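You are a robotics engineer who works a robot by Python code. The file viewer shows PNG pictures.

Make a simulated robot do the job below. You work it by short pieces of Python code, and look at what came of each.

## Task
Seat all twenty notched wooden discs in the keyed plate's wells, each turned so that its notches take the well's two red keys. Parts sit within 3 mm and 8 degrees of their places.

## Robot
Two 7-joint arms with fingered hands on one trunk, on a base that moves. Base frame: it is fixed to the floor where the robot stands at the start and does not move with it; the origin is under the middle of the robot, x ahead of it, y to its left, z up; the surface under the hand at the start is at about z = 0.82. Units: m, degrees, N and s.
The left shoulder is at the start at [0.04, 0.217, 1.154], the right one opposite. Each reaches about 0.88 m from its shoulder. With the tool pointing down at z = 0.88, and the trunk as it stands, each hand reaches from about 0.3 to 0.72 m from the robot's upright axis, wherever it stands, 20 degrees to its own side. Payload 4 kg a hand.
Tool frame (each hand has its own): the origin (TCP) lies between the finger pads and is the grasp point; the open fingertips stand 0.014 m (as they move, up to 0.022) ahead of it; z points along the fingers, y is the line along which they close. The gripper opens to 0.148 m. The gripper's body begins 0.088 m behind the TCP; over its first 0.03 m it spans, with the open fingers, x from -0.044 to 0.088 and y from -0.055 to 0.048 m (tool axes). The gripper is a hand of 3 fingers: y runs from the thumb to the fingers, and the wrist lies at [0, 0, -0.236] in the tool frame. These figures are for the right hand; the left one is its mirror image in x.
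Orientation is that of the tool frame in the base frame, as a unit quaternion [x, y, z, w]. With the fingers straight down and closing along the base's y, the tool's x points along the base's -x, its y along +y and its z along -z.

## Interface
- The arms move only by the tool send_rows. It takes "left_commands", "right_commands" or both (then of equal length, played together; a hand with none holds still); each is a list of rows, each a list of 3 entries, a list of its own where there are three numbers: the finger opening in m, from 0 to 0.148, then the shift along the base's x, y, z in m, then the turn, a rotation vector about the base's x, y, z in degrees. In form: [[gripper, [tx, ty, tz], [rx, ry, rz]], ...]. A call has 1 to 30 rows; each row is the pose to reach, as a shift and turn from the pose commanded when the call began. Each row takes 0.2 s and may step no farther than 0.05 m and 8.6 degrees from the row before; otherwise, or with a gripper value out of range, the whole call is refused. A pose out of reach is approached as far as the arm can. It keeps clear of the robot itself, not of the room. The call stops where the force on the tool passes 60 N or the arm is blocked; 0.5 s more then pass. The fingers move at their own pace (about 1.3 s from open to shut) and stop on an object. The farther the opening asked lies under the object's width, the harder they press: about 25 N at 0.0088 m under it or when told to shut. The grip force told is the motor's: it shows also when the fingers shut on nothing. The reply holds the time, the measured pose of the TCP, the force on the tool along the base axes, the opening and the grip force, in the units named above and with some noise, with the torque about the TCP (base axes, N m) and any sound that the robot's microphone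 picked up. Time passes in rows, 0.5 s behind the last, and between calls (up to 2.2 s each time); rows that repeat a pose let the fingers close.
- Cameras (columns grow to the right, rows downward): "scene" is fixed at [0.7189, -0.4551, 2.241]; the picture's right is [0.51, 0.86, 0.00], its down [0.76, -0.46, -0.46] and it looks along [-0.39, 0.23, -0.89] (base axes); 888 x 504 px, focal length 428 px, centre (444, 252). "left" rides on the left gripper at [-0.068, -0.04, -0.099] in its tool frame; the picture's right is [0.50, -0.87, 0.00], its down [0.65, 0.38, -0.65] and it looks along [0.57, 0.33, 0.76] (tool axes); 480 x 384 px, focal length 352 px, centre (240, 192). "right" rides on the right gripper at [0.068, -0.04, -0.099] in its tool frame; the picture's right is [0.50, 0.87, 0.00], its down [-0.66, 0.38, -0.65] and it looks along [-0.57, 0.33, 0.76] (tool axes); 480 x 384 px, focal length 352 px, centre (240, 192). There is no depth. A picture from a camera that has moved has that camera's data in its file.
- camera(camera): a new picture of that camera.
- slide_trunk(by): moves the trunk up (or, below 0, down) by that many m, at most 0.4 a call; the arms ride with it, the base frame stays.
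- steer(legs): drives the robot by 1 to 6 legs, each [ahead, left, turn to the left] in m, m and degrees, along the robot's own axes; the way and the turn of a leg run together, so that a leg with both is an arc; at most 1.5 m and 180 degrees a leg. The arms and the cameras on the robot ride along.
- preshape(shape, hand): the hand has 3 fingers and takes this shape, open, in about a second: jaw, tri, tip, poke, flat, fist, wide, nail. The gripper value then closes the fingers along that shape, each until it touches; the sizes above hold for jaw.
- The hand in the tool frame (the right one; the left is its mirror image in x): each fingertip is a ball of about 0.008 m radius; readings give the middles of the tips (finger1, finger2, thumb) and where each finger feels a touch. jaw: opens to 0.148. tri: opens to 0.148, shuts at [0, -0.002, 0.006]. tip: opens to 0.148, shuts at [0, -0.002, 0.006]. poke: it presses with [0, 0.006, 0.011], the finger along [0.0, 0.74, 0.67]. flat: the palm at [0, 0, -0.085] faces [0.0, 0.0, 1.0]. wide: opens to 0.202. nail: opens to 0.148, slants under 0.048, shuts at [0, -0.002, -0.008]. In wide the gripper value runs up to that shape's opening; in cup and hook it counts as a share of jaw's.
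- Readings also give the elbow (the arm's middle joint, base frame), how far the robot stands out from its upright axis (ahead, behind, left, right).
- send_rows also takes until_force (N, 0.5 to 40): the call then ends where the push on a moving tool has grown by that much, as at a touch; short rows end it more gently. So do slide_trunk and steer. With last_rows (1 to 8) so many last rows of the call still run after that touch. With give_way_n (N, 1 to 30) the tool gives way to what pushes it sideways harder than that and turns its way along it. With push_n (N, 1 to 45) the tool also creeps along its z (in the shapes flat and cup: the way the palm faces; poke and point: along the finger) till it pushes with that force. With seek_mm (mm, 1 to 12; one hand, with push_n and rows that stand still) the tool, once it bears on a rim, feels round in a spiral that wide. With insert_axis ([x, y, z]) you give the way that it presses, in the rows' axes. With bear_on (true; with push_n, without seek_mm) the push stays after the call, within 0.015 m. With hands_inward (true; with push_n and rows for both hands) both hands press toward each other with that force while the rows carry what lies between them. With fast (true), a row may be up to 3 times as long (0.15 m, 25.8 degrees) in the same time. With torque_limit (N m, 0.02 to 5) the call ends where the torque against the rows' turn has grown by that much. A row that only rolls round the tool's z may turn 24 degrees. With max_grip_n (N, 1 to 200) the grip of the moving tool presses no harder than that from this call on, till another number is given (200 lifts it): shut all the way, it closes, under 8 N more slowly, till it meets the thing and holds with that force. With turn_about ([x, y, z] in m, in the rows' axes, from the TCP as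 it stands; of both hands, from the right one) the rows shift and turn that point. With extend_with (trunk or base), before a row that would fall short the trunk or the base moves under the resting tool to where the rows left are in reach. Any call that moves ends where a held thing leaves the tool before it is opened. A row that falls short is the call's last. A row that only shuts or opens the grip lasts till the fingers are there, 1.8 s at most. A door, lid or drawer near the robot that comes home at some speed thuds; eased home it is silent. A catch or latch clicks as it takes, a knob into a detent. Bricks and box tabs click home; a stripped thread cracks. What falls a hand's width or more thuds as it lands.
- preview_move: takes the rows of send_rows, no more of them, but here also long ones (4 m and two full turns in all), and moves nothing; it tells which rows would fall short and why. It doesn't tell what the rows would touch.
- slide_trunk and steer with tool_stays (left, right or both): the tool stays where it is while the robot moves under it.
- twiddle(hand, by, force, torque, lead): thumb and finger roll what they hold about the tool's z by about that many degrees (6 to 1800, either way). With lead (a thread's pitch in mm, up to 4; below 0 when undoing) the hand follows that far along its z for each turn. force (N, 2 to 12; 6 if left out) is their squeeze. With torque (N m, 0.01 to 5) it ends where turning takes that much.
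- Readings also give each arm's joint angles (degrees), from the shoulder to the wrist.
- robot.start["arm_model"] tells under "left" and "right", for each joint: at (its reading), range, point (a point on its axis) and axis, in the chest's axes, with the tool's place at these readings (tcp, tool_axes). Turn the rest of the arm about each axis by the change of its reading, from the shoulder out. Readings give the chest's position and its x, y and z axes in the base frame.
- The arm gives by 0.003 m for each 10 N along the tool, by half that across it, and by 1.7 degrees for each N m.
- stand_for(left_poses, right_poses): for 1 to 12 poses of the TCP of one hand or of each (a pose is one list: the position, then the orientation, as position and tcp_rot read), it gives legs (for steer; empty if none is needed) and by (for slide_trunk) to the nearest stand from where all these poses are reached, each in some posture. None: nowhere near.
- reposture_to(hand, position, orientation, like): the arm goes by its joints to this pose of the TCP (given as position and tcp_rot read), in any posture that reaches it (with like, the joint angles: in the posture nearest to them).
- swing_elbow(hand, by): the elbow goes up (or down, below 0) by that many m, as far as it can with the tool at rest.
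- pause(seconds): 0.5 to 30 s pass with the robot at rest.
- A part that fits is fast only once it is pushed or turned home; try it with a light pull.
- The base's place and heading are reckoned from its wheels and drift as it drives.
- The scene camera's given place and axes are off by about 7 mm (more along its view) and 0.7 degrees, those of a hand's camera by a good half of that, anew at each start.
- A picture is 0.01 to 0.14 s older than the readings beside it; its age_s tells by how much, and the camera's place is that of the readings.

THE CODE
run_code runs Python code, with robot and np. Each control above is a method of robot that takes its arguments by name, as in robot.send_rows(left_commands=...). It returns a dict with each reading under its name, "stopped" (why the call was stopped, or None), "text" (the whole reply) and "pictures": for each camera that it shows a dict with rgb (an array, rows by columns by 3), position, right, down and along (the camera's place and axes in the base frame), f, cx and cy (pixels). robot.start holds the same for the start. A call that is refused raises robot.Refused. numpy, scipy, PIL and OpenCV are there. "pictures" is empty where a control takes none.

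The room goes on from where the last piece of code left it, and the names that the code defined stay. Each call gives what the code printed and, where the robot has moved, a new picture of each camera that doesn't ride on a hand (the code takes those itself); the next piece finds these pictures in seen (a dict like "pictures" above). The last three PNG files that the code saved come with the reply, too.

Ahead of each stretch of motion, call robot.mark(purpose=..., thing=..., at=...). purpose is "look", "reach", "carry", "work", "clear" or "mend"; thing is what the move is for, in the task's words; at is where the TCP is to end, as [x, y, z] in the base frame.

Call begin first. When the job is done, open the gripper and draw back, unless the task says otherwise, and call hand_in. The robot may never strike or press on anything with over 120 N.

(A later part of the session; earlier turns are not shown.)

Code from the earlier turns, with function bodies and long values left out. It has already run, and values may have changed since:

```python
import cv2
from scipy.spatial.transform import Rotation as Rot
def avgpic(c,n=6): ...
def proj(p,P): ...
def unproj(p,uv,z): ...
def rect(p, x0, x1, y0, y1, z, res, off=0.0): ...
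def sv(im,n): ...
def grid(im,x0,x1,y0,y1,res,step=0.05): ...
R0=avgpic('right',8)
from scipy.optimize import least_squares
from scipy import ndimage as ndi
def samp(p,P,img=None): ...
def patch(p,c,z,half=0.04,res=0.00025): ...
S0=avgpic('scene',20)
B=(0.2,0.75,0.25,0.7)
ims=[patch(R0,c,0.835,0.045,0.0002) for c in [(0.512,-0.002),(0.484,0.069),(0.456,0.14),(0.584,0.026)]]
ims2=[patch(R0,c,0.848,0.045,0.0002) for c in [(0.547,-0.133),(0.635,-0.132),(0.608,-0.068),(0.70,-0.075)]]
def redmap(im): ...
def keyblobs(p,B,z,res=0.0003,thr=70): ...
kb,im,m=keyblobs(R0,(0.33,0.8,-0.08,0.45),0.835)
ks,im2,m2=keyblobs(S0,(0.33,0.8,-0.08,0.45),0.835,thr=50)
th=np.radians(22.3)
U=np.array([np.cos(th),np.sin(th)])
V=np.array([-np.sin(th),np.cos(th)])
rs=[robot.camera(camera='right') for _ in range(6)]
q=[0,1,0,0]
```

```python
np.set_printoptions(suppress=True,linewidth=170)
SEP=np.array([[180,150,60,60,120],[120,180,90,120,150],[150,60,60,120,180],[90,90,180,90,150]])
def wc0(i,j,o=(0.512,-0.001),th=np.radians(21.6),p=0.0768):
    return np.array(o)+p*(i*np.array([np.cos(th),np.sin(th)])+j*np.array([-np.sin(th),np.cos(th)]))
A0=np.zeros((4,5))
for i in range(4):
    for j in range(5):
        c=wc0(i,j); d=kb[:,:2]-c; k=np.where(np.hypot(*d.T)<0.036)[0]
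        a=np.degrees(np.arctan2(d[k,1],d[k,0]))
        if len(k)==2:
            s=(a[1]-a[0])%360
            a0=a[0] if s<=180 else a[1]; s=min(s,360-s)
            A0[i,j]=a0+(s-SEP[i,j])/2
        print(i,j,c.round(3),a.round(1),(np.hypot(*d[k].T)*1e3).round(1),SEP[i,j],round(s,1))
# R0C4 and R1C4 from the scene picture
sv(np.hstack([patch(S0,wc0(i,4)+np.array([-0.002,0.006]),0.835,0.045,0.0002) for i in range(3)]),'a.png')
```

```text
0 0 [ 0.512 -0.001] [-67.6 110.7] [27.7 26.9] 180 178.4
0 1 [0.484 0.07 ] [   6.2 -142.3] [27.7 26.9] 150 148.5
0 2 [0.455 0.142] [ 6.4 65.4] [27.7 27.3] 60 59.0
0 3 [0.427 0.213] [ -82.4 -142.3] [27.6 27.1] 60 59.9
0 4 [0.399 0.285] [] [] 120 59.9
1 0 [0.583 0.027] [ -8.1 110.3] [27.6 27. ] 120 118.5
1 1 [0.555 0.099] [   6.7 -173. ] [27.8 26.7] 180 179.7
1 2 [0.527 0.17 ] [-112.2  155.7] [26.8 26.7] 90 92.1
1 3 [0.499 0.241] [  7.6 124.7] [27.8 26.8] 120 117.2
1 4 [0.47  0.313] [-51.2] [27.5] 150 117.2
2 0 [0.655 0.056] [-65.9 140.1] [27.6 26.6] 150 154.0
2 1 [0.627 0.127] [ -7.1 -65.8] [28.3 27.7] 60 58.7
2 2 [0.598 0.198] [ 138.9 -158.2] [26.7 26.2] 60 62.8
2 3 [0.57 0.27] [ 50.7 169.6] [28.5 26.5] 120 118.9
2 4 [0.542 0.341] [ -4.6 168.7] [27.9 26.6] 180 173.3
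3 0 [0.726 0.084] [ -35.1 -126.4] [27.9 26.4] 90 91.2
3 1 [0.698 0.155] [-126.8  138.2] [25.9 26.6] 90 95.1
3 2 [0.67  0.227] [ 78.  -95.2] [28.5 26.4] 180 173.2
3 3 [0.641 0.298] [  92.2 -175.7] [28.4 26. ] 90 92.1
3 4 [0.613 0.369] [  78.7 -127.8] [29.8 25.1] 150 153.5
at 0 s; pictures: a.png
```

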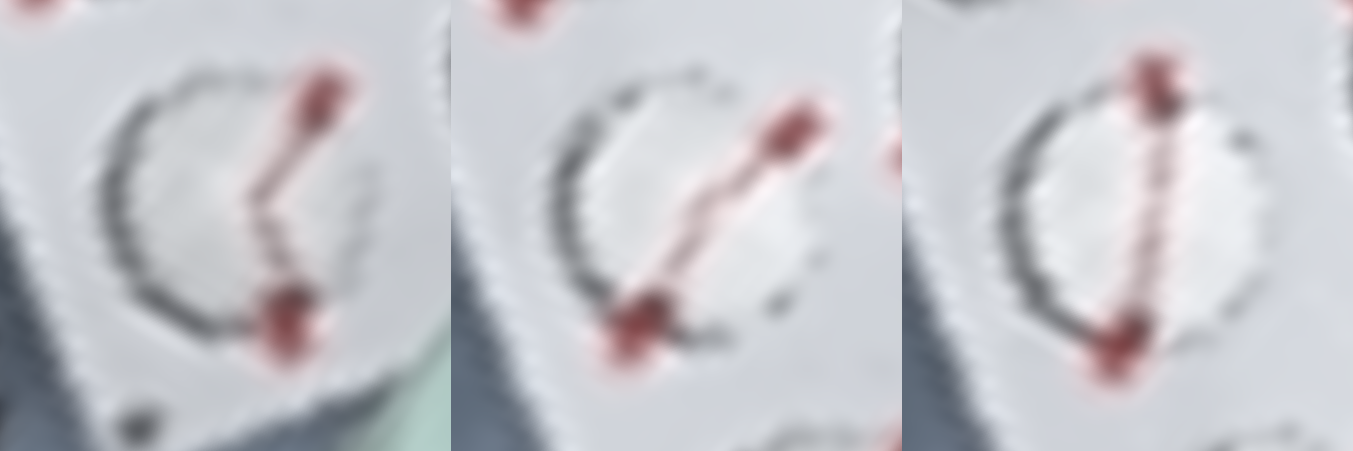

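```python
KA=np.array([[-90,-165,-15,-165,-180],[-30,-15,135,-15,135],[120,-90,120,30,-30],[-150,120,60,75,60]],float)
def e2(a): a=np.radians(a); return np.stack([np.cos(a),np.sin(a)],-1)
def wrap(a,m=360.): return (np.asarray(a)+m/2)%m-m/2
PL=dict(x=0.512,y=-0.001,z=0.835,th=21.6,p=0.0768,ro=0.0338)   # ro: outer end of keys
def wellc(i,j,pl=None):
    pl=pl or PL
    return np.array([pl['x'],pl['y']])+pl['p']*(i*e2(pl['th'])+j*e2(pl['th']+90))
def keypt(i,j,k,pl=None):
    pl=pl or PL
    a=pl['th']+KA[i,j]+k*SEP[i,j]
    return np.r_[wellc(i,j,pl)+pl['ro']*e2(a),pl['z']],a
def inimg(p,P,m=2):
    uv=proj(p,P); h,w=p['rgb'].shape[:2]
    return bool(((uv[...,0]>m)&(uv[...,0]<w-m)&(uv[...,1]>m)&(uv[...,1]<h-m)).all() and (((np.asarray(P)-p['position'])@p['along'])>0.02).all())
def measure_keys(p,pl=None,search=0.006):
    """pixel of the middle of each key's outer end"""
    pl=pl or PL
    rm=redmap(p['rgb']); out=[]
    res=0.0002; g=np.arange(-75,76)*res
    Rr,Tt=np.meshgrid(g,g,indexing='ij')
    for i in range(4):
      for j in range(5):
        for k in range(2):
            P,a=keypt(i,j,k,pl); er=np.r_[e2(a),0]; et=np.r_[e2(a+90),0]
            if not inimg(p,np.array([P+0.004*er+0.006*et,P+0.004*er-0.006*et,P-0.008*er+0.006*et,P-0.008*er-0.006*et])): continue
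            ok=True
            for it in range(3):
                G=P+Rr[...,None]*er+Tt[...,None]*et
                im=samp(p,G,rm)
                if it==0:
                    # coarse: box filter
                    bx=cv2.blur(np.clip(im,0,None),(33,65))
                    mk=(np.abs(Rr+0.0065)<search)&(np.abs(Tt)<search)
                    q=np.unravel_index(np.argmax(np.where(mk,bx,-1)),bx.shape)
                    if bx[q]<55: ok=False;break
                    P=P+(Rr[q]+0.0065)*er+Tt[q]*et; continue
                pt=im[(g>-0.0055)&(g<-0.0015)].mean(0); top=np.median(pt[np.abs(g)<0.0015])
                pr=im[:,np.abs(g)<0.002].mean(1)
                bg=-4.0
                def cross(pf,s0,dr):
                    h=(top+bg)/2; n=s0
                    if pf[n]<h: return None
                    while 0<n+dr<len(pf)-1 and pf[n+dr]>=h: n+=dr
                    if not 0<n+dr<len(pf)-1: return None
                    return g[n]+dr*res*(pf[n]-h)/(pf[n]-pf[n+dr])
                t1=cross(pt,75,1); t0=cross(pt,75,-1); r1=cross(pr,75-18,1)
                if t1 is None or t0 is None or r1 is None or top<80: ok=False;break
                P=P+r1*er+(t0+t1)/2*et
            if not ok: continue
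            # the surroundings must be bare plate
            sur=np.array([[P+0.0028*er,P-0.003*er+0.0062*et,P-0.003*er-0.0062*et]])
            c=samp(p,sur)[0]
            if c[:,1].min()<105 or np.abs(c[:,0]-c[:,2]).max()>38: continue
            if not 0.0055<t1-t0<0.0085: continue
            out.append(dict(i=i,j=j,k=k,uv=proj(p,P),w=t1-t0,top=top))
    return out
mk=measure_keys(R0); print(len(mk),np.round([m['w']*1e3 for m in mk],1))
def campose(p,d):
    q=dict(p); R=Rot.from_rotvec(d[3:6]).as_matrix()
    q['position']=p['position']+d[:3]
    for k in('right','down','along'): q[k]=R@p[k]
    return q
def f(x):
    q=campose(R0,x); pl=dict(PL,ro=x[6])
    return np.concatenate([proj(q,keypt(m['i'],m['j'],m['k'],pl)[0])-m['uv'] for m in mk])
s=least_squares(f,np.r_[np.zeros(6),0.034],x_scale=0.001)
print(s.x[:3]*1e3,np.degrees(s.x[3:6]),s.x[6],np.std(s.fun)); print(s.fun.reshape(-1,2).round(2).T)

def measure_disc(p,c,z,sep=None,rad=0.025,search=0.005,fixr=False,dbg=False):
    rgb=p['rgb'].astype(np.float32)
    wood=rgb[...,0]-rgb[...,2]; lum=rgb[...,0]
    c=np.array(c[:2],float); ang=np.arange(0,360,2.0); E=e2(ang); h,w=wood.shape
    for it,sr in enumerate((search,0.0025,0.0015)):
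        rr=np.arange(rad-sr-0.003,rad+sr+0.003,0.0001)
        G=np.concatenate([c+rr[None,:,None]*E[:,None,:],np.full((len(ang),len(rr),1),z)],-1)
        W=samp(p,G,wood); Lm=samp(p,G,lum); uv=proj(p,G)
        ins=((uv[...,0]>1)&(uv[...,0]<w-1)&(uv[...,1]>1)&(uv[...,1]<h-1)).all(1)
        D=-ndi.gaussian_filter1d(W,4,axis=1,order=1)
        pts=[];aa=[]
        for n in range(len(ang)):
            if not ins[n]: continue
            d=D[n].copy(); d[:30]=0; d[-30:]=0
            d[20:][W[n,:-20]<45]=0
            q=int(np.argmax(d))
            if d[q]<=0.8: continue
            a_in=W[n,q-25:q-12].mean(); a_out=W[n,q+12:q+22].mean()
            if a_in<50 or a_in-a_out<35: continue
            hh=(a_in+a_out)/2; seg=W[n,q-10:q+11]; ix=np.where((seg[:-1]>=hh)&(seg[1:]<hh))[0]
            if not len(ix): continue
            ix=ix[np.argmin(np.abs(ix-10))]
            r=rr[q-10+ix]+0.0001*(seg[ix]-hh)/(seg[ix]-seg[ix+1])
            pts.append(c+r*E[n]); aa.append(ang[n])
        pts=np.array(pts)
        if len(pts)<25: return None
        fr=fixr or it==0
        s=least_squares(lambda x:np.r_[np.hypot(*(pts-x[:2]).T)-(rad if fr else x[2]),1e-3*(x[2]-rad)],np.r_[c,rad],loss='cauchy',f_scale=0.001 if it==0 else 0.00025,x_scale=0.001)
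        c=s.x[:2]; rad=rad if fr else s.x[2]
    resid=s.fun[:-1]; good=np.abs(resid)<0.0005
    a=np.arange(0,360,0.25); rr=np.arange(0.26,0.68,0.02)*rad
    G=np.concatenate([c+rr[None,:,None]*e2(a)[:,None,:],np.full((len(a),len(rr),1),z)],-1)
    Lm=samp(p,G,lum); base=np.percentile(Lm,65)
    dk=np.clip(base-Lm,0,0.6*base)/base
    dks=ndi.gaussian_filter1d(dk,5,axis=0,mode='wrap')
    pf=np.percentile(dks,25,axis=1)*0.5+dks.mean(1)*0.5
    best=None
    for sp in ([sep] if sep else (60,90,120,150,180)):
        o=np.roll(pf,-sp*4); sc=np.minimum(pf,o)*0.5+(pf+o)*0.25; q=int(np.argmax(sc))
        if best is None or sc[q]>best[0]: best=(sc[q],sp,a[q])
    sc,sp,a0=best
    # fine: lateral centroid of each line
    offs=[]
    for k in range(2):
        t=np.arange(-0.0022,0.00221,0.0001); r2=np.arange(0.36,0.68,0.02)*rad; da=0
        for it in range(3):
            aa_=a0+k*sp+da
            G=c+r2[:,None,None]*e2(aa_)+t[None,:,None]*e2(aa_+90)
            l=samp(p,np.concatenate([G,np.full(G.shape[:2]+(1,),z)],-1),lum).mean(0)
            wgt=np.clip(l.max()-l-0.25*(l.max()-l.min()),0,None)
            da+=np.degrees((wgt@t)/max(wgt.sum(),1e-9)/r2.mean())
        offs.append(da)
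    return dict(c=c,r=rad,sep=sp,a=float(wrap(a0+np.mean(offs))),da=float(offs[1]-offs[0]),score=float(sc),n=int(good.sum()),rms=float(np.std(resid[good])))
def pd(d): return None if d is None else 'c=(%.4f,%.4f) r=%.2f sep=%d a=%.1f da=%.1f sc=%.2f n=%d rms=%.2f'%(*d['c'],d['r']*1e3,d['sep'],d['a'],d['da'],d['score'],d['n'],d['rms']*1e3)
for c in [(0.547,-0.133),(0.632,-0.132),(0.605,-0.068),(0.70,-0.075),(0.797,0.0),(0.825,-0.093)]:
    print(pd(measure_disc(R0,c,0.848)))
```

```text
37 [7.2 7.2 7.2 7.2 7.1 6.9 7.2 7.1 6.9 7.1 7.1 7.  6.8 6.8 7.1 6.7 6.8 6.8 7.  7.  7.  7.1 6.9 6.8 7.2 7.5 7.3 6.9 7.3 7.4 6.7 7.  6.9 7.6 7.5 7.2 6.9]
[1.07713518 1.44412881 1.09442687] [-0.23215558  0.30383431 -0.00652626] 0.03318389234345676 0.07570949639795976
[[ 0.32 -0.05  0.06 -0.01 -0.01 -0.03  0.01 -0.04 -0.09 -0.07 -0.07  0.01 -0.09 -0.07 -0.05 -0.01  0.07 -0.07 -0.14  0.2  -0.1  -0.04  0.06  0.11  0.06 -0.05  0.08
  -0.11 -0.03  0.05 -0.13  0.13 -0.02 -0.03  0.05 -0.02  0.08]
 [ 0.02  0.    0.03  0.04  0.05 -0.05 -0.03  0.09  0.    0.05  0.09 -0.09 -0.01 -0.04  0.1   0.03 -0.11  0.03 -0.13  0.04 -0.   -0.02  0.01  0.04 -0.04  0.01 -0.03
   0.   -0.05 -0.02 -0.01  0.02  0.08 -0.11  0.04 -0.07 -0.01]]
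c=(0.5502,-0.1337) r=24.78 sep=90 a=81.0 da=0.9 sc=0.55 n=156 rms=0.11
c=(0.6355,-0.1318) r=24.84 sep=120 a=69.8 da=1.3 sc=0.47 n=152 rms=0.16
c=(0.6100,-0.0672) r=24.86 sep=120 a=14.0 da=0.1 sc=0.51 n=151 rms=0.13
c=(0.6999,-0.0735) r=24.90 sep=60 a=70.9 da=0.7 sc=0.38 n=128 rms=0.19
c=(0.7964,0.0012) r=24.95 sep=120 a=71.4 da=4.1 sc=0.30 n=72 rms=0.25
c=(0.8266,-0.0923) r=25.00 sep=120 a=148.4 da=4.7 sc=0.27 n=78 rms=0.25
at 0 s; pictures: none, as the robot has not moved
```

```python
PL['ro']=0.0332
R0c=campose(R0,s.x[:6])
S0=avgpic('scene',30)
# register the scene camera on the keys (centroids) 
rm=redmap(S0['rgb'])
def scene_keys(S,pl):
    out=[]; g=np.arange(-40,41)*0.00025; Rr,Tt=np.meshgrid(g,g,indexing='ij')
    for i in range(4):
      for j in range(5):
        for k in range(2):
            P,a=keypt(i,j,k,pl); er=np.r_[e2(a),0]; et=np.r_[e2(a+90),0]; P0=P-0.0064*er; P=P0.copy()
            for it in range(6):
                im=np.clip(samp(S,P+Rr[...,None]*er+Tt[...,None]*et,redmap(S['rgb']))-25,0,None)**2*(np.hypot(Rr,Tt)<0.01)
                if im.sum()<1: break
                P=P+(im*Rr).sum()/im.sum()*er+(im*Tt).sum()/im.sum()*et
            if im.max()>900: out.append((P0,proj(S,P)))
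    return out
Sc=campose(S0,np.r_[0.001,-0.005,0,0,0,0])
for it in range(2):
    sk=scene_keys(Sc,PL)
    ss=least_squares(lambda x:np.r_[np.concatenate([proj(campose(S0,x),P)-uv for P,uv in sk]),x[:3]/0.01*0.2,x[3:]/0.012*0.2],np.zeros(6),x_scale=0.001,loss='soft_l1',f_scale=0.3)
    Sc=campose(S0,ss.x)
print(len(sk),ss.x[:3]*1e3,np.degrees(ss.x[3:]),np.std(ss.fun))
ZT=0.845
res=0.0005; xs=np.arange(0.9,0.2,-res); ys=np.arange(0.65,-0.3,-res); X,Y=np.meshgrid(xs,ys,indexing='ij')
im=samp(Sc,np.stack([X,Y,np.full_like(X,ZT)],-1)); m=((im[...,0]-im[...,2])>25)&(im[...,1]>0.68*im[...,0])
m=ndi.binary_opening(ndi.binary_closing(m,iterations=4),iterations=8); lab,n=ndi.label(m)
cs=[(X[lab==i].mean(),Y[lab==i].mean()) for i in range(1,n+1) if 1400<(lab==i).sum()*.25<2400]
print(len(cs))
def tmpl_disc(p,c,z,blur,seps=(60,90,120,150,180),rad=0.025):
    res=0.0005; im=patch(p,c,z,0.03,res)[...,0]; n=im.shape[0]//2; g=-np.arange(-n,n+1)*res; X,Y=np.meshgrid(g,g,indexing='ij')
    mk=np.hypot(X,Y)<rad-0.0025; v=im[mk]-im[mk].mean(); out=[]
    for sp in seps:
        best=(-1,0)
        for a in np.arange(0,360 if sp<180 else 360,2.):
            T=np.ones_like(X)
            for k in (0,1):
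                e=e2(a+k*sp); r=X*e[0]+Y*e[1]; t=-X*e[1]+Y*e[0]
                T[(r>0)&(np.abs(t)<0.0007)]=0.25; T[(r>rad-0.0065)&(np.abs(t)<0.0045)]=0.2
            e=e2(a+sp/2+180); r=X*e[0]+Y*e[1]; t=-X*e[1]+Y*e[0]
            if sp<180: T[(np.abs(r-0.011)<0.007)&(np.abs(t)<0.004)]=0.72
            else: T[(np.abs(r-0.011)<0.007)&(np.abs(t)<0.004)]=0.72
            T=cv2.GaussianBlur(T,(0,0),blur/res)[mk]; T=T-T.mean()
            sc=T@v/np.linalg.norm(T)/np.linalg.norm(v)
            if sc>best[0]: best=(sc,a)
        out.append((round(best[0],2),sp,float(wrap(best[1]))))
    return sorted(out,reverse=True)
DS=[]
for c in cs:
    d=measure_disc(Sc,c,ZT,fixr=True); cc=d['c'] if d else np.array(c)
    t=tmpl_disc(Sc,cc,ZT,0.0017)
    DS.append(dict(c=cc,sep=t[0][1],a=t[0][2])); print(np.round(c,4),pd(d),t[:2])
vis=np.clip(im,0,255).astype(np.uint8).copy()
for n_,d in enumerate(DS):
    px=lambda P:(int((0.65-P[1])/res),int((0.9-P[0])/res))
    for k in (0,1): cv2.line(vis,px(d['c']+0.027*e2(d['a']+k*d['sep'])),px(d['c']+0.034*e2(d['a']+k*d['sep'])),(0,255,0),2)
    cv2.putText(vis,'%d:%d'%(n_,d['sep']),px(d['c']+np.array([-0.036,0.015])),0,0.6,(255,255,0),2)
sv(vis,'a.png')
```

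```text
27 [  6.70963854 -16.06060928  19.0599842 ] [-0.03260745  0.35040736 -0.37198283] 0.10227964529208397
20
[ 0.8324 -0.0938] None [(np.float64(0.89), 120, 146.0), (np.float64(0.51), 150, -98.0)]
[ 0.8015 -0.0002] None [(np.float64(0.79), 120, 72.0), (np.float64(0.61), 90, 94.0)]
[ 0.7702 -0.1669] c=(0.7696,-0.1673) r=25.00 sep=90 a=54.5 da=-4.0 sc=0.32 n=12 rms=0.21 [(np.float64(0.88), 180, -122.0), (np.float64(0.49), 150, -116.0)]
[ 0.7047 -0.0763] None [(np.float64(0.7), 60, 74.0), (np.float64(0.37), 150, 130.0)]
[ 0.6656 -0.1994] None [(np.float64(0.88), 150, 80.0), (np.float64(0.49), 120, -136.0)]
[ 0.6398 -0.1344] None [(np.float64(0.85), 120, 70.0), (np.float64(0.59), 90, 86.0)]
[0.6158 0.4834] None [(np.float64(0.77), 150, 14.0), (np.float64(0.7), 120, 28.0)]
[ 0.6138 -0.0692] None [(np.float64(0.82), 120, 16.0), (np.float64(0.62), 90, 24.0)]
[ 0.587  -0.2353] None [(np.float64(0.89), 150, 168.0), (np.float64(0.51), 120, -46.0)]
[0.5773 0.5595] None [(np.float64(0.82), 150, 176.0), (np.float64(0.62), 180, 160.0)]
[ 0.5538 -0.1367] None [(np.float64(0.74), 90, 82.0), (np.float64(0.54), 60, 96.0)]
[0.507  0.4267] None [(np.float64(0.81), 180, 128.0), (np.float64(0.59), 150, 158.0)]
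[0.4928 0.5072] None [(np.float64(0.88), 60, -104.0), (np.float64(0.51), 150, 102.0)]
[0.4465 0.5698] None [(np.float64(0.68), 90, 142.0), (np.float64(0.53), 150, -128.0)]
[0.4286 0.3998] None [(np.float64(0.84), 180, 140.0), (np.float64(0.58), 150, 168.0)]
[0.4021 0.4645] None [(np.float64(0.75), 60, 4.0), (np.float64(0.45), 150, -144.0)]
[0.3696 0.535 ] None [(np.float64(0.65), 90, 156.0), (np.float64(0.59), 150, -116.0)]
[0.3582 0.3616] None [(np.float64(0.78), 180, 104.0), (np.float64(0.62), 150, 132.0)]
[0.3227 0.4337] None [(np.float64(0.87), 60, -40.0), (np.float64(0.57), 150, 168.0)]
[0.2865 0.5099] None [(np.float64(0.53), 60, 70.0), (np.float64(0.5), 90, 58.0)]
at 0 s; pictures: a.png
```

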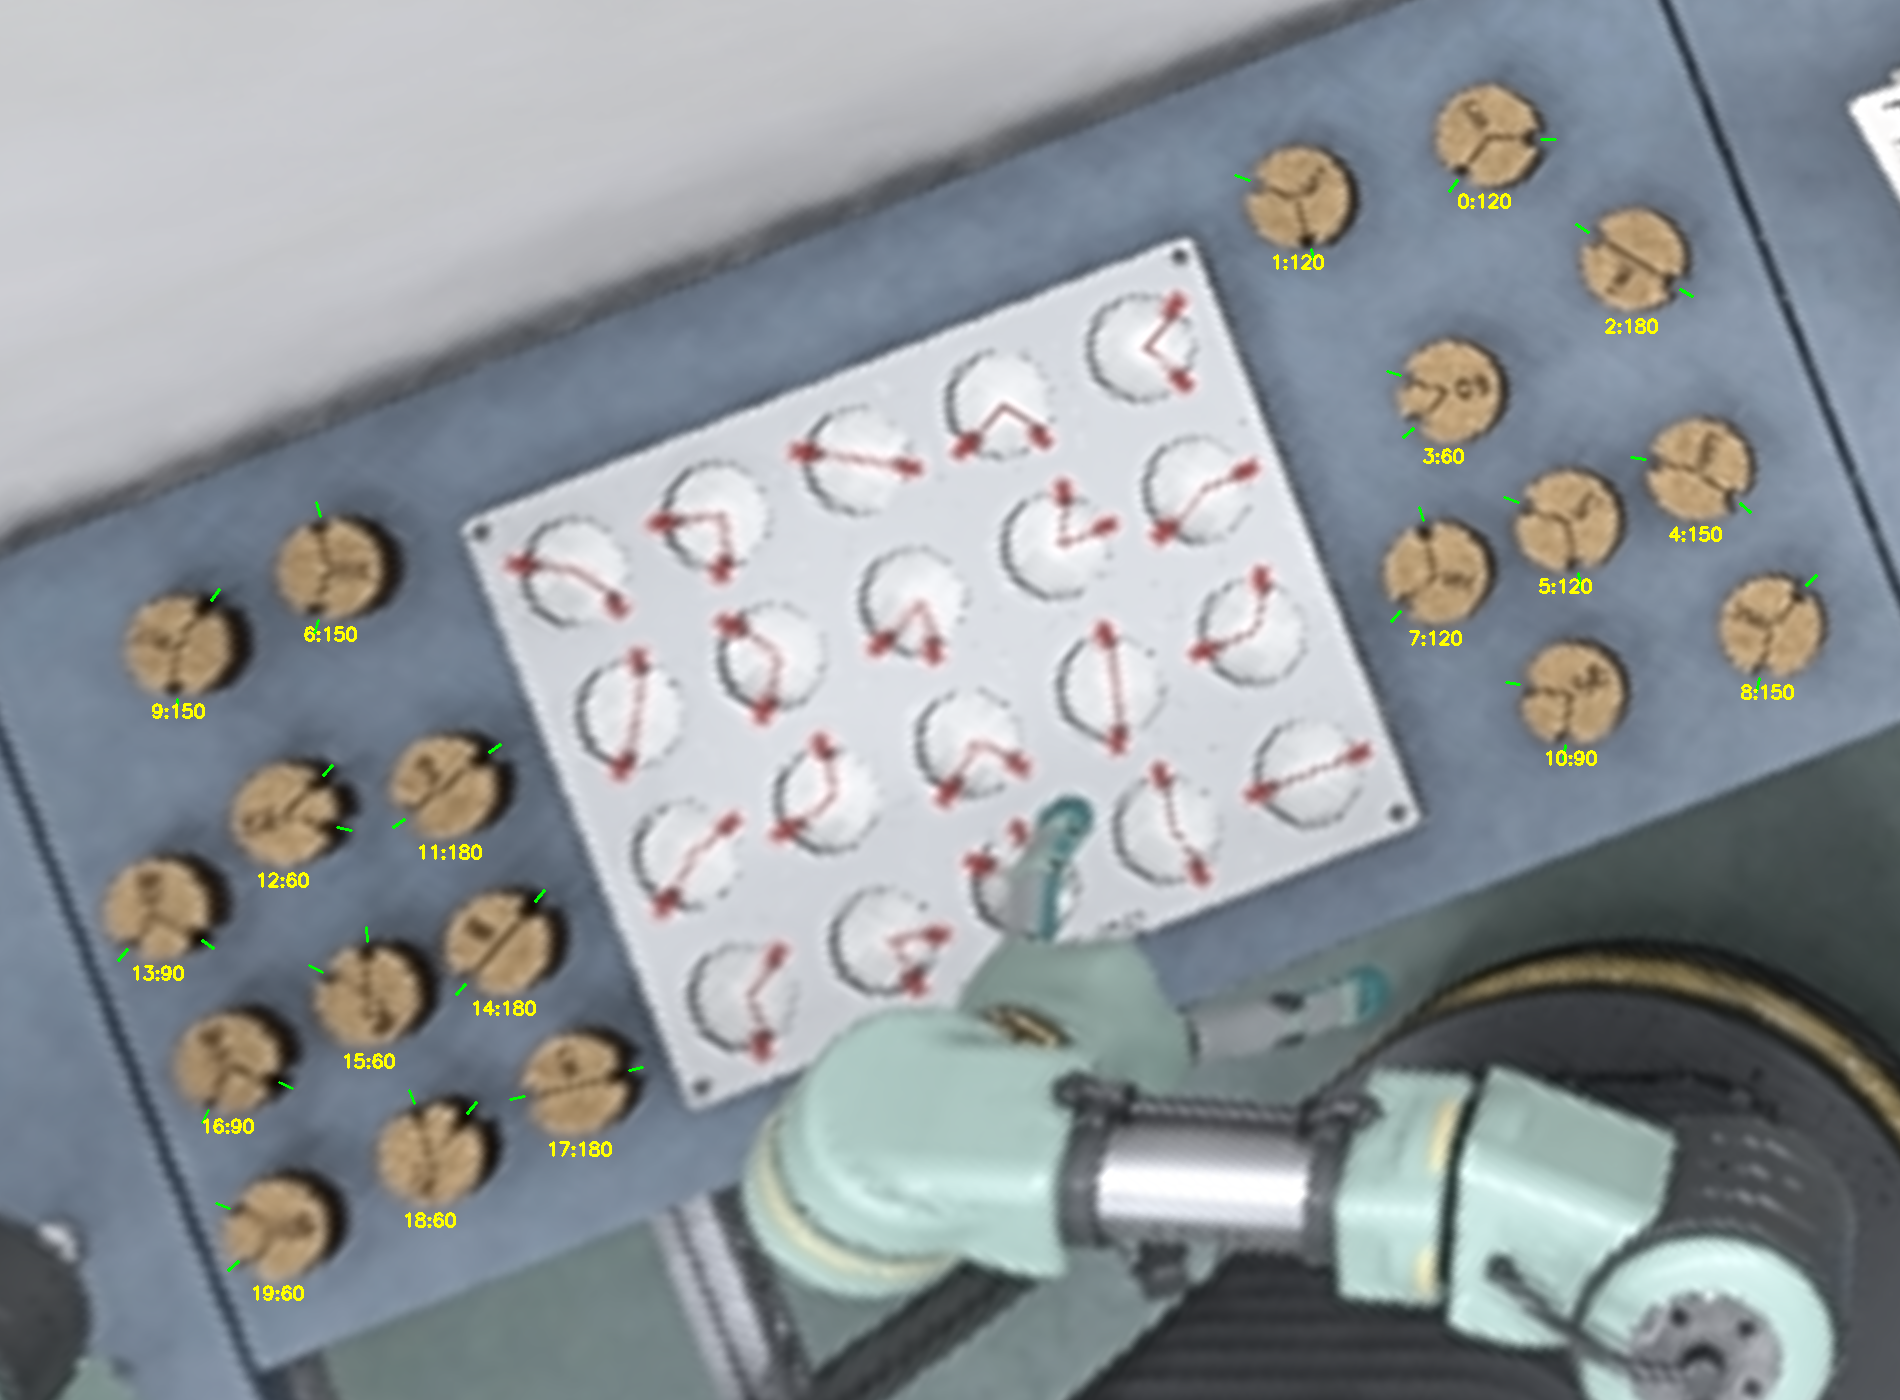

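```python
LOG=[]; last=robot.start
def rd(r):
    return {k:v for k,v in r.items() if k not in('pictures','text','arm_model')}
def snap(h,n=4,tag=''):
    p=avgpic(h,n); p['hand']=h; p['rd']=rd(last); p['tag']=tag; p['stand']=STAND; LOG.append(p); return p
R0['hand']='right'; R0['rd']=rd(robot.start); R0['tag']='start'; R0['stand']=0; LOG.append(R0)
robot.mark(purpose='reach',thing='notched wooden discs right of the keyed plate',at=[0.455,0.275,1.048])
last=robot.steer(legs=[[0.085,-0.018,36.6]])
STAND=1
print(last['text']); print(last['pictures'].keys())
R1=snap('right',8,'stand1')
print({k:v for k,v in R1.items() if k not in('rgb','rd')})
sv(cv2.resize(R1['rgb'],None,fx=2.5,fy=2.5,interpolation=cv2.INTER_CUBIC),'a.png')
```

```text
t: 2.2
left_position: [-0.0865, 0.5915, 1.0804]
left_tcp_rot: [-0.313, 0.95, -0.001, 0.0]
left_contact_force: [0.5, -0.3, 0.2]
left_wrist_torque: [-0.01, 0.02, -0.03]
left_gripper_width: 0.1479
left_grasp_force: 0.1
left_shape: jaw
left_fingertips: [[-0.0715, 0.0412, 0.006], [0.0712, 0.0419, 0.0062], [-0.0002, -0.0816, 0.0057]]
left_joint angles: [107.6, 16.3, 69.0, 110.6, -69.5, -121.8, 0.3]
left_elbow: [0.1735, 0.5057, 1.266]
right_position: [0.4545, 0.2722, 1.0472]
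right_tcp_rot: [-0.312, 0.95, 0.0, 0.0]
right_contact_force: [-0.3, 0.4, -0.4]
right_wrist_torque: [-0.02, 0.03, 0.02]
right_gripper_width: 0.1478
right_grasp_force: 0.1
right_shape: jaw
right_fingertips: [[0.071, 0.0408, 0.0062], [-0.0713, 0.0406, 0.0055], [0.0001, -0.0823, 0.0064]]
right_joint angles: [104.3, 14.7, -85.1, 97.1, -115.6, 119.0, 133.7]
right_elbow: [0.5659, 0.0162, 1.2445]
trunk travel left (down, up): [-0.325, 0.181]
robot x, y, heading: [0.0871, 0.0117, 36.7]
stands out: [0.535, 0.276, 0.624, 0.336]
chest position: [0.0893, 0.0133, 1.1541]
chest axes: [[0.8036, 0.5952, -0.0038], [-0.5952, 0.8036, -0.0013], [0.0022, 0.0033, 1.0]]
dict_keys([])
{'position': array([0.4233, 0.2   , 1.1467]), 'right': array([-0.9156,  0.4022,  0.0005]), 'down': array([0.3051, 0.6937, 0.6523]), 'along': array([ 0.262 ,  0.5974, -0.7579]), 'f': 351.8, 'cx': 240.0, 'cy': 192.0, 'age_s': 0.047, 'hand': 'right', 'tag': 'stand1', 'stand': 1}
at 2 s; pictures: scene, a.png
```

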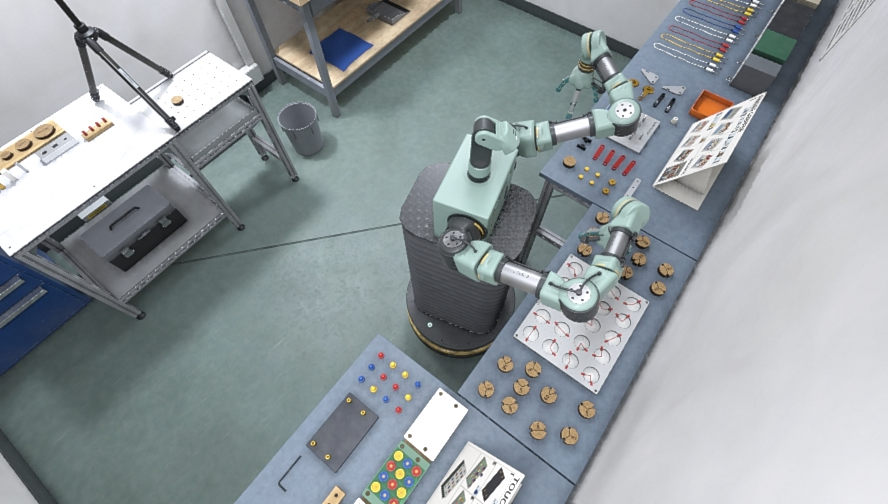

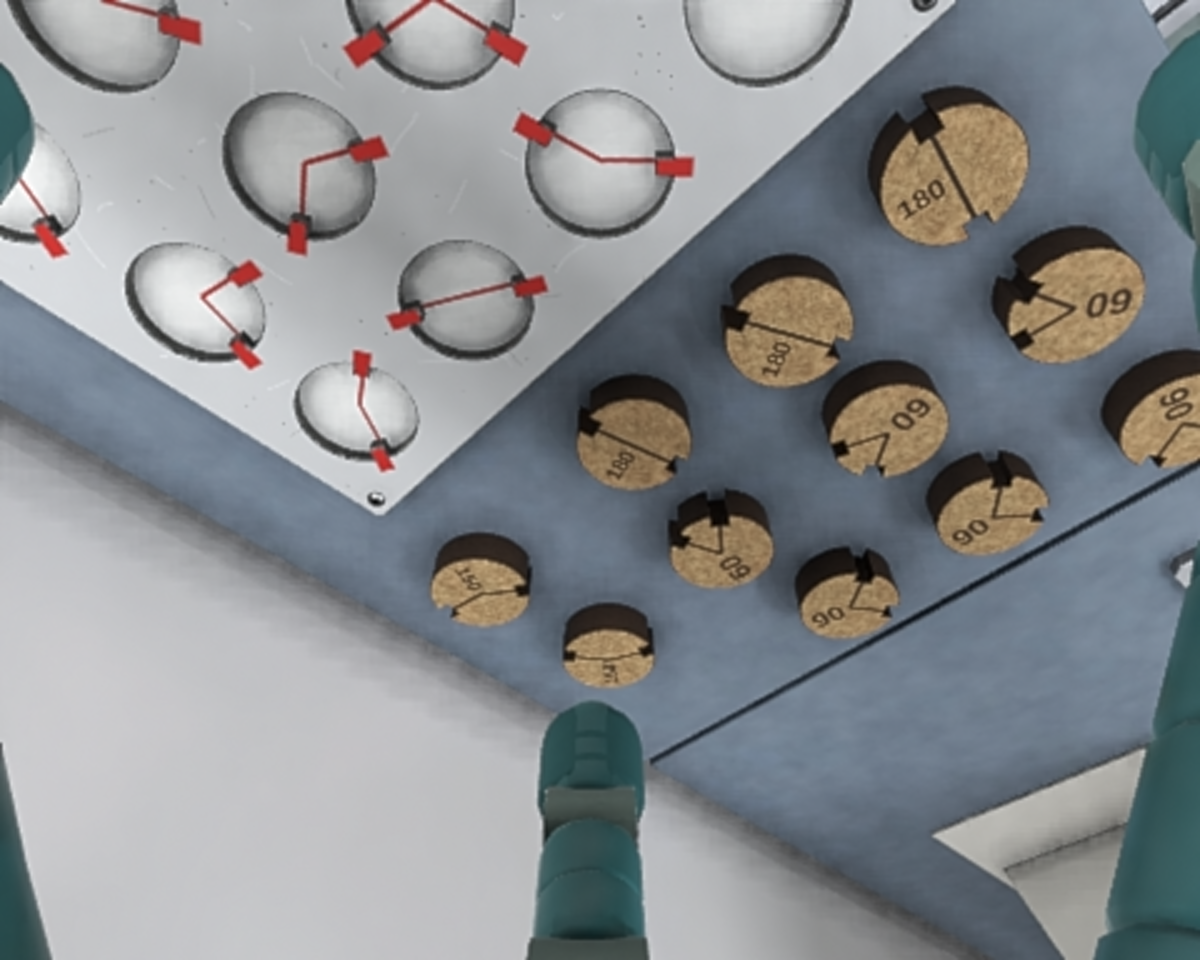

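```python
def T_of(rd_,h):
    return np.array(rd_[h+'_position'],float),Rot.from_quat(rd_[h+'_tcp_rot'])
def mount(p):
    t,R=T_of(p['rd'],p['hand']); Ri=R.inv()
    return Ri.apply(p['position']-t),Ri.apply(p['right']),Ri.apply(p['down']),Ri.apply(p['along'])
for p in LOG: print([np.round(v,4) for v in mount(p)])
def pnp(p,pl=None,prior=(0.004,0.01),it=2):
    pl=pl or PL; q=p
    for _ in range(it):
        mk=measure_keys(q,pl)
        if not mk: return p,mk,None
        def f(x):
            c=campose(p,x)
            return np.r_[np.concatenate([proj(c,keypt(m['i'],m['j'],m['k'],pl)[0])-m['uv'] for m in mk])/0.12,x[:3]/prior[0],x[3:]/prior[1]]
        s=least_squares(f,np.zeros(6),x_scale=0.001,loss='soft_l1',f_scale=2)
        q=campose(p,s.x)
    return q,mk,s
R1c,mk1,s1=pnp(R1); print(len(mk1),s1.x[:3]*1e3,np.degrees(s1.x[3:]),(s1.fun[:-6]*0.12).round(2))
R0c,mk0,s0=pnp(R0); print(len(mk0),s0.x[:3]*1e3,np.degrees(s0.x[3:]))
for z in (0.84,0.845,0.85):
    print('z',z)
    for n in (3,5,7,10,11,12,14,15,17,18):
        d=measure_disc(R0c if n<11 else R1c,DS[n]['c'],z,sep=DS[n]['sep'],search=0.008)
        if d:
            cs_=unproj(Sc,proj(Sc,np.r_[DS[n]['c'],0.845]),z)[:2]
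            print(n,pd(d),((d['c']-cs_)*1e3).round(1))
```

```text
[array([ 0.0682, -0.0393, -0.1   ]), array([ 0.4994,  0.8664, -0.0001]), array([-0.6551,  0.3776, -0.6544]), array([-0.5669,  0.327 ,  0.7561])]
[array([ 0.0679, -0.0396, -0.0995]), array([ 0.4989,  0.8667, -0.0005]), array([-0.657 ,  0.3777, -0.6523]), array([-0.5652,  0.3257,  0.7579])]
14 [-1.37331511  3.51575102  2.712173  ] [-0.34110578  0.11026492 -0.24017089] [ 0.13  0.08 -0.13  0.04 -0.14 -0.03  0.19  0.01 -0.23 -0.09  0.04 -0.02  0.02  0.05  0.04 -0.01 -0.    0.03 -0.05 -0.03 -0.   -0.06  0.06 -0.02  0.07  0.13 -0.   -0.07]
37 [1.10491703 1.41263152 1.16222301] [-0.23381983  0.31002865 -0.00362961]
z 0.84
3 c=(0.7073,-0.0740) r=25.48 sep=60 a=71.0 da=0.1 sc=0.38 n=130 rms=0.21 [2.7 0.8]
5 c=(0.6417,-0.1340) r=25.47 sep=120 a=69.9 da=1.1 sc=0.47 n=150 rms=0.17 [ 2.3 -0.8]
7 c=(0.6155,-0.0676) r=25.49 sep=120 a=14.0 da=-0.1 sc=0.51 n=152 rms=0.15 [2.2 0.2]
10 c=(0.5544,-0.1361) r=25.47 sep=90 a=81.0 da=0.7 sc=0.55 n=156 rms=0.11 [ 1.2 -0.6]
11 c=(0.5066,0.4319) r=25.43 sep=180 a=127.1 da=1.7 sc=0.46 n=44 rms=0.16 [0.5 2. ]
12 c=(0.4927,0.5117) r=25.42 sep=60 a=-104.5 da=2.7 sc=0.39 n=57 rms=0.17 [0.7 1. ]
14 c=(0.4274,0.4043) r=25.53 sep=180 a=138.8 da=0.1 sc=0.51 n=150 rms=0.16 [-0.2  1.4]
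15 c=(0.4011,0.4706) r=25.51 sep=60 a=0.8 da=-0.6 sc=0.42 n=128 rms=0.21 [0.1 2.8]
17 c=(0.3557,0.3659) r=25.51 sep=180 a=103.8 da=-1.0 sc=0.58 n=152 rms=0.11 [-1.2  1.4]
18 c=(0.3205,0.4388) r=25.48 sep=60 a=-42.8 da=0.4 sc=0.49 n=146 rms=0.15 [-0.9  1.9]
z 0.845
3 c=(0.7020,-0.0736) r=25.06 sep=60 a=70.9 da=0.2 sc=0.37 n=130 rms=0.20 [-2.6  2.7]
5 c=(0.6376,-0.1326) r=25.07 sep=120 a=69.9 da=1.2 sc=0.47 n=151 rms=0.16 [-2.2  1.8]
7 c=(0.6118,-0.0672) r=25.08 sep=120 a=14.0 da=-0.1 sc=0.51 n=152 rms=0.15 [-2.   1.9]
10 c=(0.5516,-0.1346) r=25.06 sep=90 a=81.0 da=0.7 sc=0.55 n=156 rms=0.10 [-2.1  2.1]
11 c=(0.5053,0.4282) r=25.00 sep=180 a=127.1 da=1.3 sc=0.46 n=53 rms=0.15 [-1.7  1.5]
12 c=(0.4916,0.5068) r=24.98 sep=60 a=-104.8 da=2.1 sc=0.40 n=64 rms=0.19 [-1.3 -0.4]
14 c=(0.4273,0.4011) r=25.12 sep=180 a=138.8 da=0.1 sc=0.51 n=150 rms=0.15 [-1.3  1.3]
15 c=(0.4014,0.4663) r=25.11 sep=60 a=0.8 da=-0.6 sc=0.42 n=134 rms=0.21 [-0.7  1.8]
17 c=(0.3568,0.3633) r=25.10 sep=180 a=103.8 da=-1.0 sc=0.58 n=152 rms=0.10 [-1.5  1.7]
18 c=(0.3221,0.4350) r=25.08 sep=60 a=-42.8 da=0.4 sc=0.49 n=146 rms=0.14 [-0.6  1.3]
z 0.85
3 c=(0.6968,-0.0731) r=24.66 sep=60 a=71.0 da=0.2 sc=0.38 n=130 rms=0.19 [-7.9  4.5]
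5 c=(0.6334,-0.1312) r=24.65 sep=120 a=69.9 da=1.2 sc=0.47 n=152 rms=0.16 [-6.6  4.4]
7 c=(0.6080,-0.0669) r=24.67 sep=120 a=14.0 da=-0.1 sc=0.51 n=152 rms=0.15 [-6.1  3.7]
10 c=(0.5489,-0.1332) r=24.65 sep=90 a=81.0 da=0.7 sc=0.55 n=156 rms=0.10 [-5.5  4.7]
11 c=(0.5039,0.4246) r=24.60 sep=180 a=127.1 da=1.2 sc=0.46 n=61 rms=0.17 [-3.8  1. ]
12 c=(0.4904,0.5019) r=24.58 sep=60 a=-104.8 da=1.9 sc=0.40 n=68 rms=0.19 [-3.2 -1.9]
14 c=(0.4272,0.3978) r=24.71 sep=180 a=138.8 da=0.1 sc=0.51 n=152 rms=0.15 [-2.5  1.1]
15 c=(0.4018,0.4620) r=24.70 sep=60 a=0.8 da=-0.6 sc=0.42 n=133 rms=0.21 [-1.5  0.8]
17 c=(0.3578,0.3606) r=24.69 sep=180 a=103.8 da=-1.0 sc=0.58 n=152 rms=0.10 [-1.7  2. ]
18 c=(0.3237,0.4312) r=24.66 sep=60 a=-42.8 da=0.4 sc=0.49 n=148 rms=0.14 [-0.4  0.7]
at 2 s; pictures: none, as the robot has not moved
```

```python
S1=avgpic('scene',40); S1c=campose(S1,ss.x)
R1b=dict(R1c); R1b['rgb']=avgpic('right',40)['rgb']
U=e2(21.6); V=e2(111.6)
def wallview(p,u,v0,v1,z0,z1,res=0.001):
    vs=np.arange(v1,v0,-res); zs=np.arange(z1,z0,-res); Z,VV=np.meshgrid(zs,vs,indexing='ij')
    P=np.concatenate([u*U+VV[...,None]*V,Z[...,None]],-1); return samp(p,P)
def hp(im,k=12): 
    g=im.mean(-1); return np.clip(128+k*(cv2.GaussianBlur(g,(0,0),1.5)-cv2.GaussianBlur(g,(0,0),14)),0,255)
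sv(np.vstack([hp(wallview(p,0.82,-0.5,0.9,0.8,1.15),25) for p in (R0c,R1b,S1c)]),'a.png')
# table's far edge
for p in (R0c,R1b,S1c):
    us=np.arange(0.77,0.86,0.002); v=np.arange(0.06,0.14,0.002) if p is not R1b else np.arange(0.2,0.28,0.002)
    P=np.concatenate([us[:,None,None]*U+v[None,:,None]*V,np.full((len(us),len(v),1),0.824)],-1)
    im=samp(p,P).mean(1); print(np.round(im[:,2]-im[:,0]).astype(int)); print(np.round(im[:,1]).astype(int))
print(us.round(3))
def overlay(S,pts,box,sc):
    im=cv2.resize(np.clip(S['rgb'],0,255).astype(np.uint8)[box[1]:box[3],box[0]:box[2]],None,fx=sc,fy=sc,interpolation=cv2.INTER_CUBIC)
    for P,col in pts:
        uv=((proj(S,P)-np.array(box[:2]))*sc).astype(np.int32); cv2.polylines(im,[uv],False,col,1)
    return im
def ring(c,r): a=np.arange(0,361,10); return np.c_[np.array(c[:2])+r*e2(a),np.full(len(a),c[2])]
def rings(t): 
    t=np.array(t); return [(ring(t+[0,0,0.236],0.05),(255,0,0)),(ring(t+[0,0,0.236],0.08),(255,128,0)),(ring(t+[0,0,0.10],0.05),(0,0,255)),(np.array([t,t+[0,0,0.236]]),(255,255,0))]
sv(np.hstack([overlay(Sc,rings(robot.start['right_position']),(490,220,590,330),7),overlay(S1c,rings(last['right_position']),(565,175,665,285),7)]),'b.png')
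sv(np.hstack([overlay(Sc,rings(robot.start['left_position']),(595,65,695,175),7),overlay(S1c,rings(last['left_position']),(540,20,640,130),7)]),'c.png')
```

```text
[29 30 30 30 30 30 30 30 30 30 30 29 29 29 29 28 28 27 27 26 26 25 24 22 19 14  9  6  4  4  4  4  4  4  4  4  4  4  4  4  4  4  4  4  4]
[120 124 125 125 125 125 125 124 124 125 124 124 123 121 119 118 116 115 113 111 109 107 105 104 102  99 100 105 110 114 116 117 117 119 120 124 129 135 139 141 142 145
 149 150 152]
[-35 -34 -33 -32 -30 -28 -25 -22 -17 -10  -1   9  17  24  28  29  29  29  29  28  28  28  27  26  23  17  10   5   4   4   4   4   4   4   4   4   4   4   3   3   3   3
   4   4   4]
[128 131 131 128 131 133 133 135 136 132 125 126 124 124 124 124 123 122 121 120 119 117 114 111 108 105 110 114 115 120 127 132 138 145 148 150 153 156 162 168 172 175
 176 178 179]
[31 31 32 32 32 32 32 32 32 32 32 32 32 32 32 31 31 31 30 30 29 29 28 27 25 22 18 14 10  8  7  7  7  7  7  7  6  6  6  6  6  6  6  6  6]
[124 126 129 131 132 133 132 132 132 132 132 132 131 130 129 127 126 124 122 121 119 117 116 116 115 109  96  89  89  90  97 108 122 136 150 161 169 176 181 185 188 191
 193 194 194]
[0.77  0.772 0.774 0.776 0.778 0.78  0.782 0.784 0.786 0.788 0.79  0.792 0.794 0.796 0.798 0.8   0.802 0.804 0.806 0.808 0.81  0.812 0.814 0.816 0.818 0.82  0.822 0.824
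 0.826 0.828 0.83  0.832 0.834 0.836 0.838 0.84  0.842 0.844 0.846 0.848 0.85  0.852 0.854 0.856 0.858]
at 2 s; pictures: a.png, b.png, c.png
```

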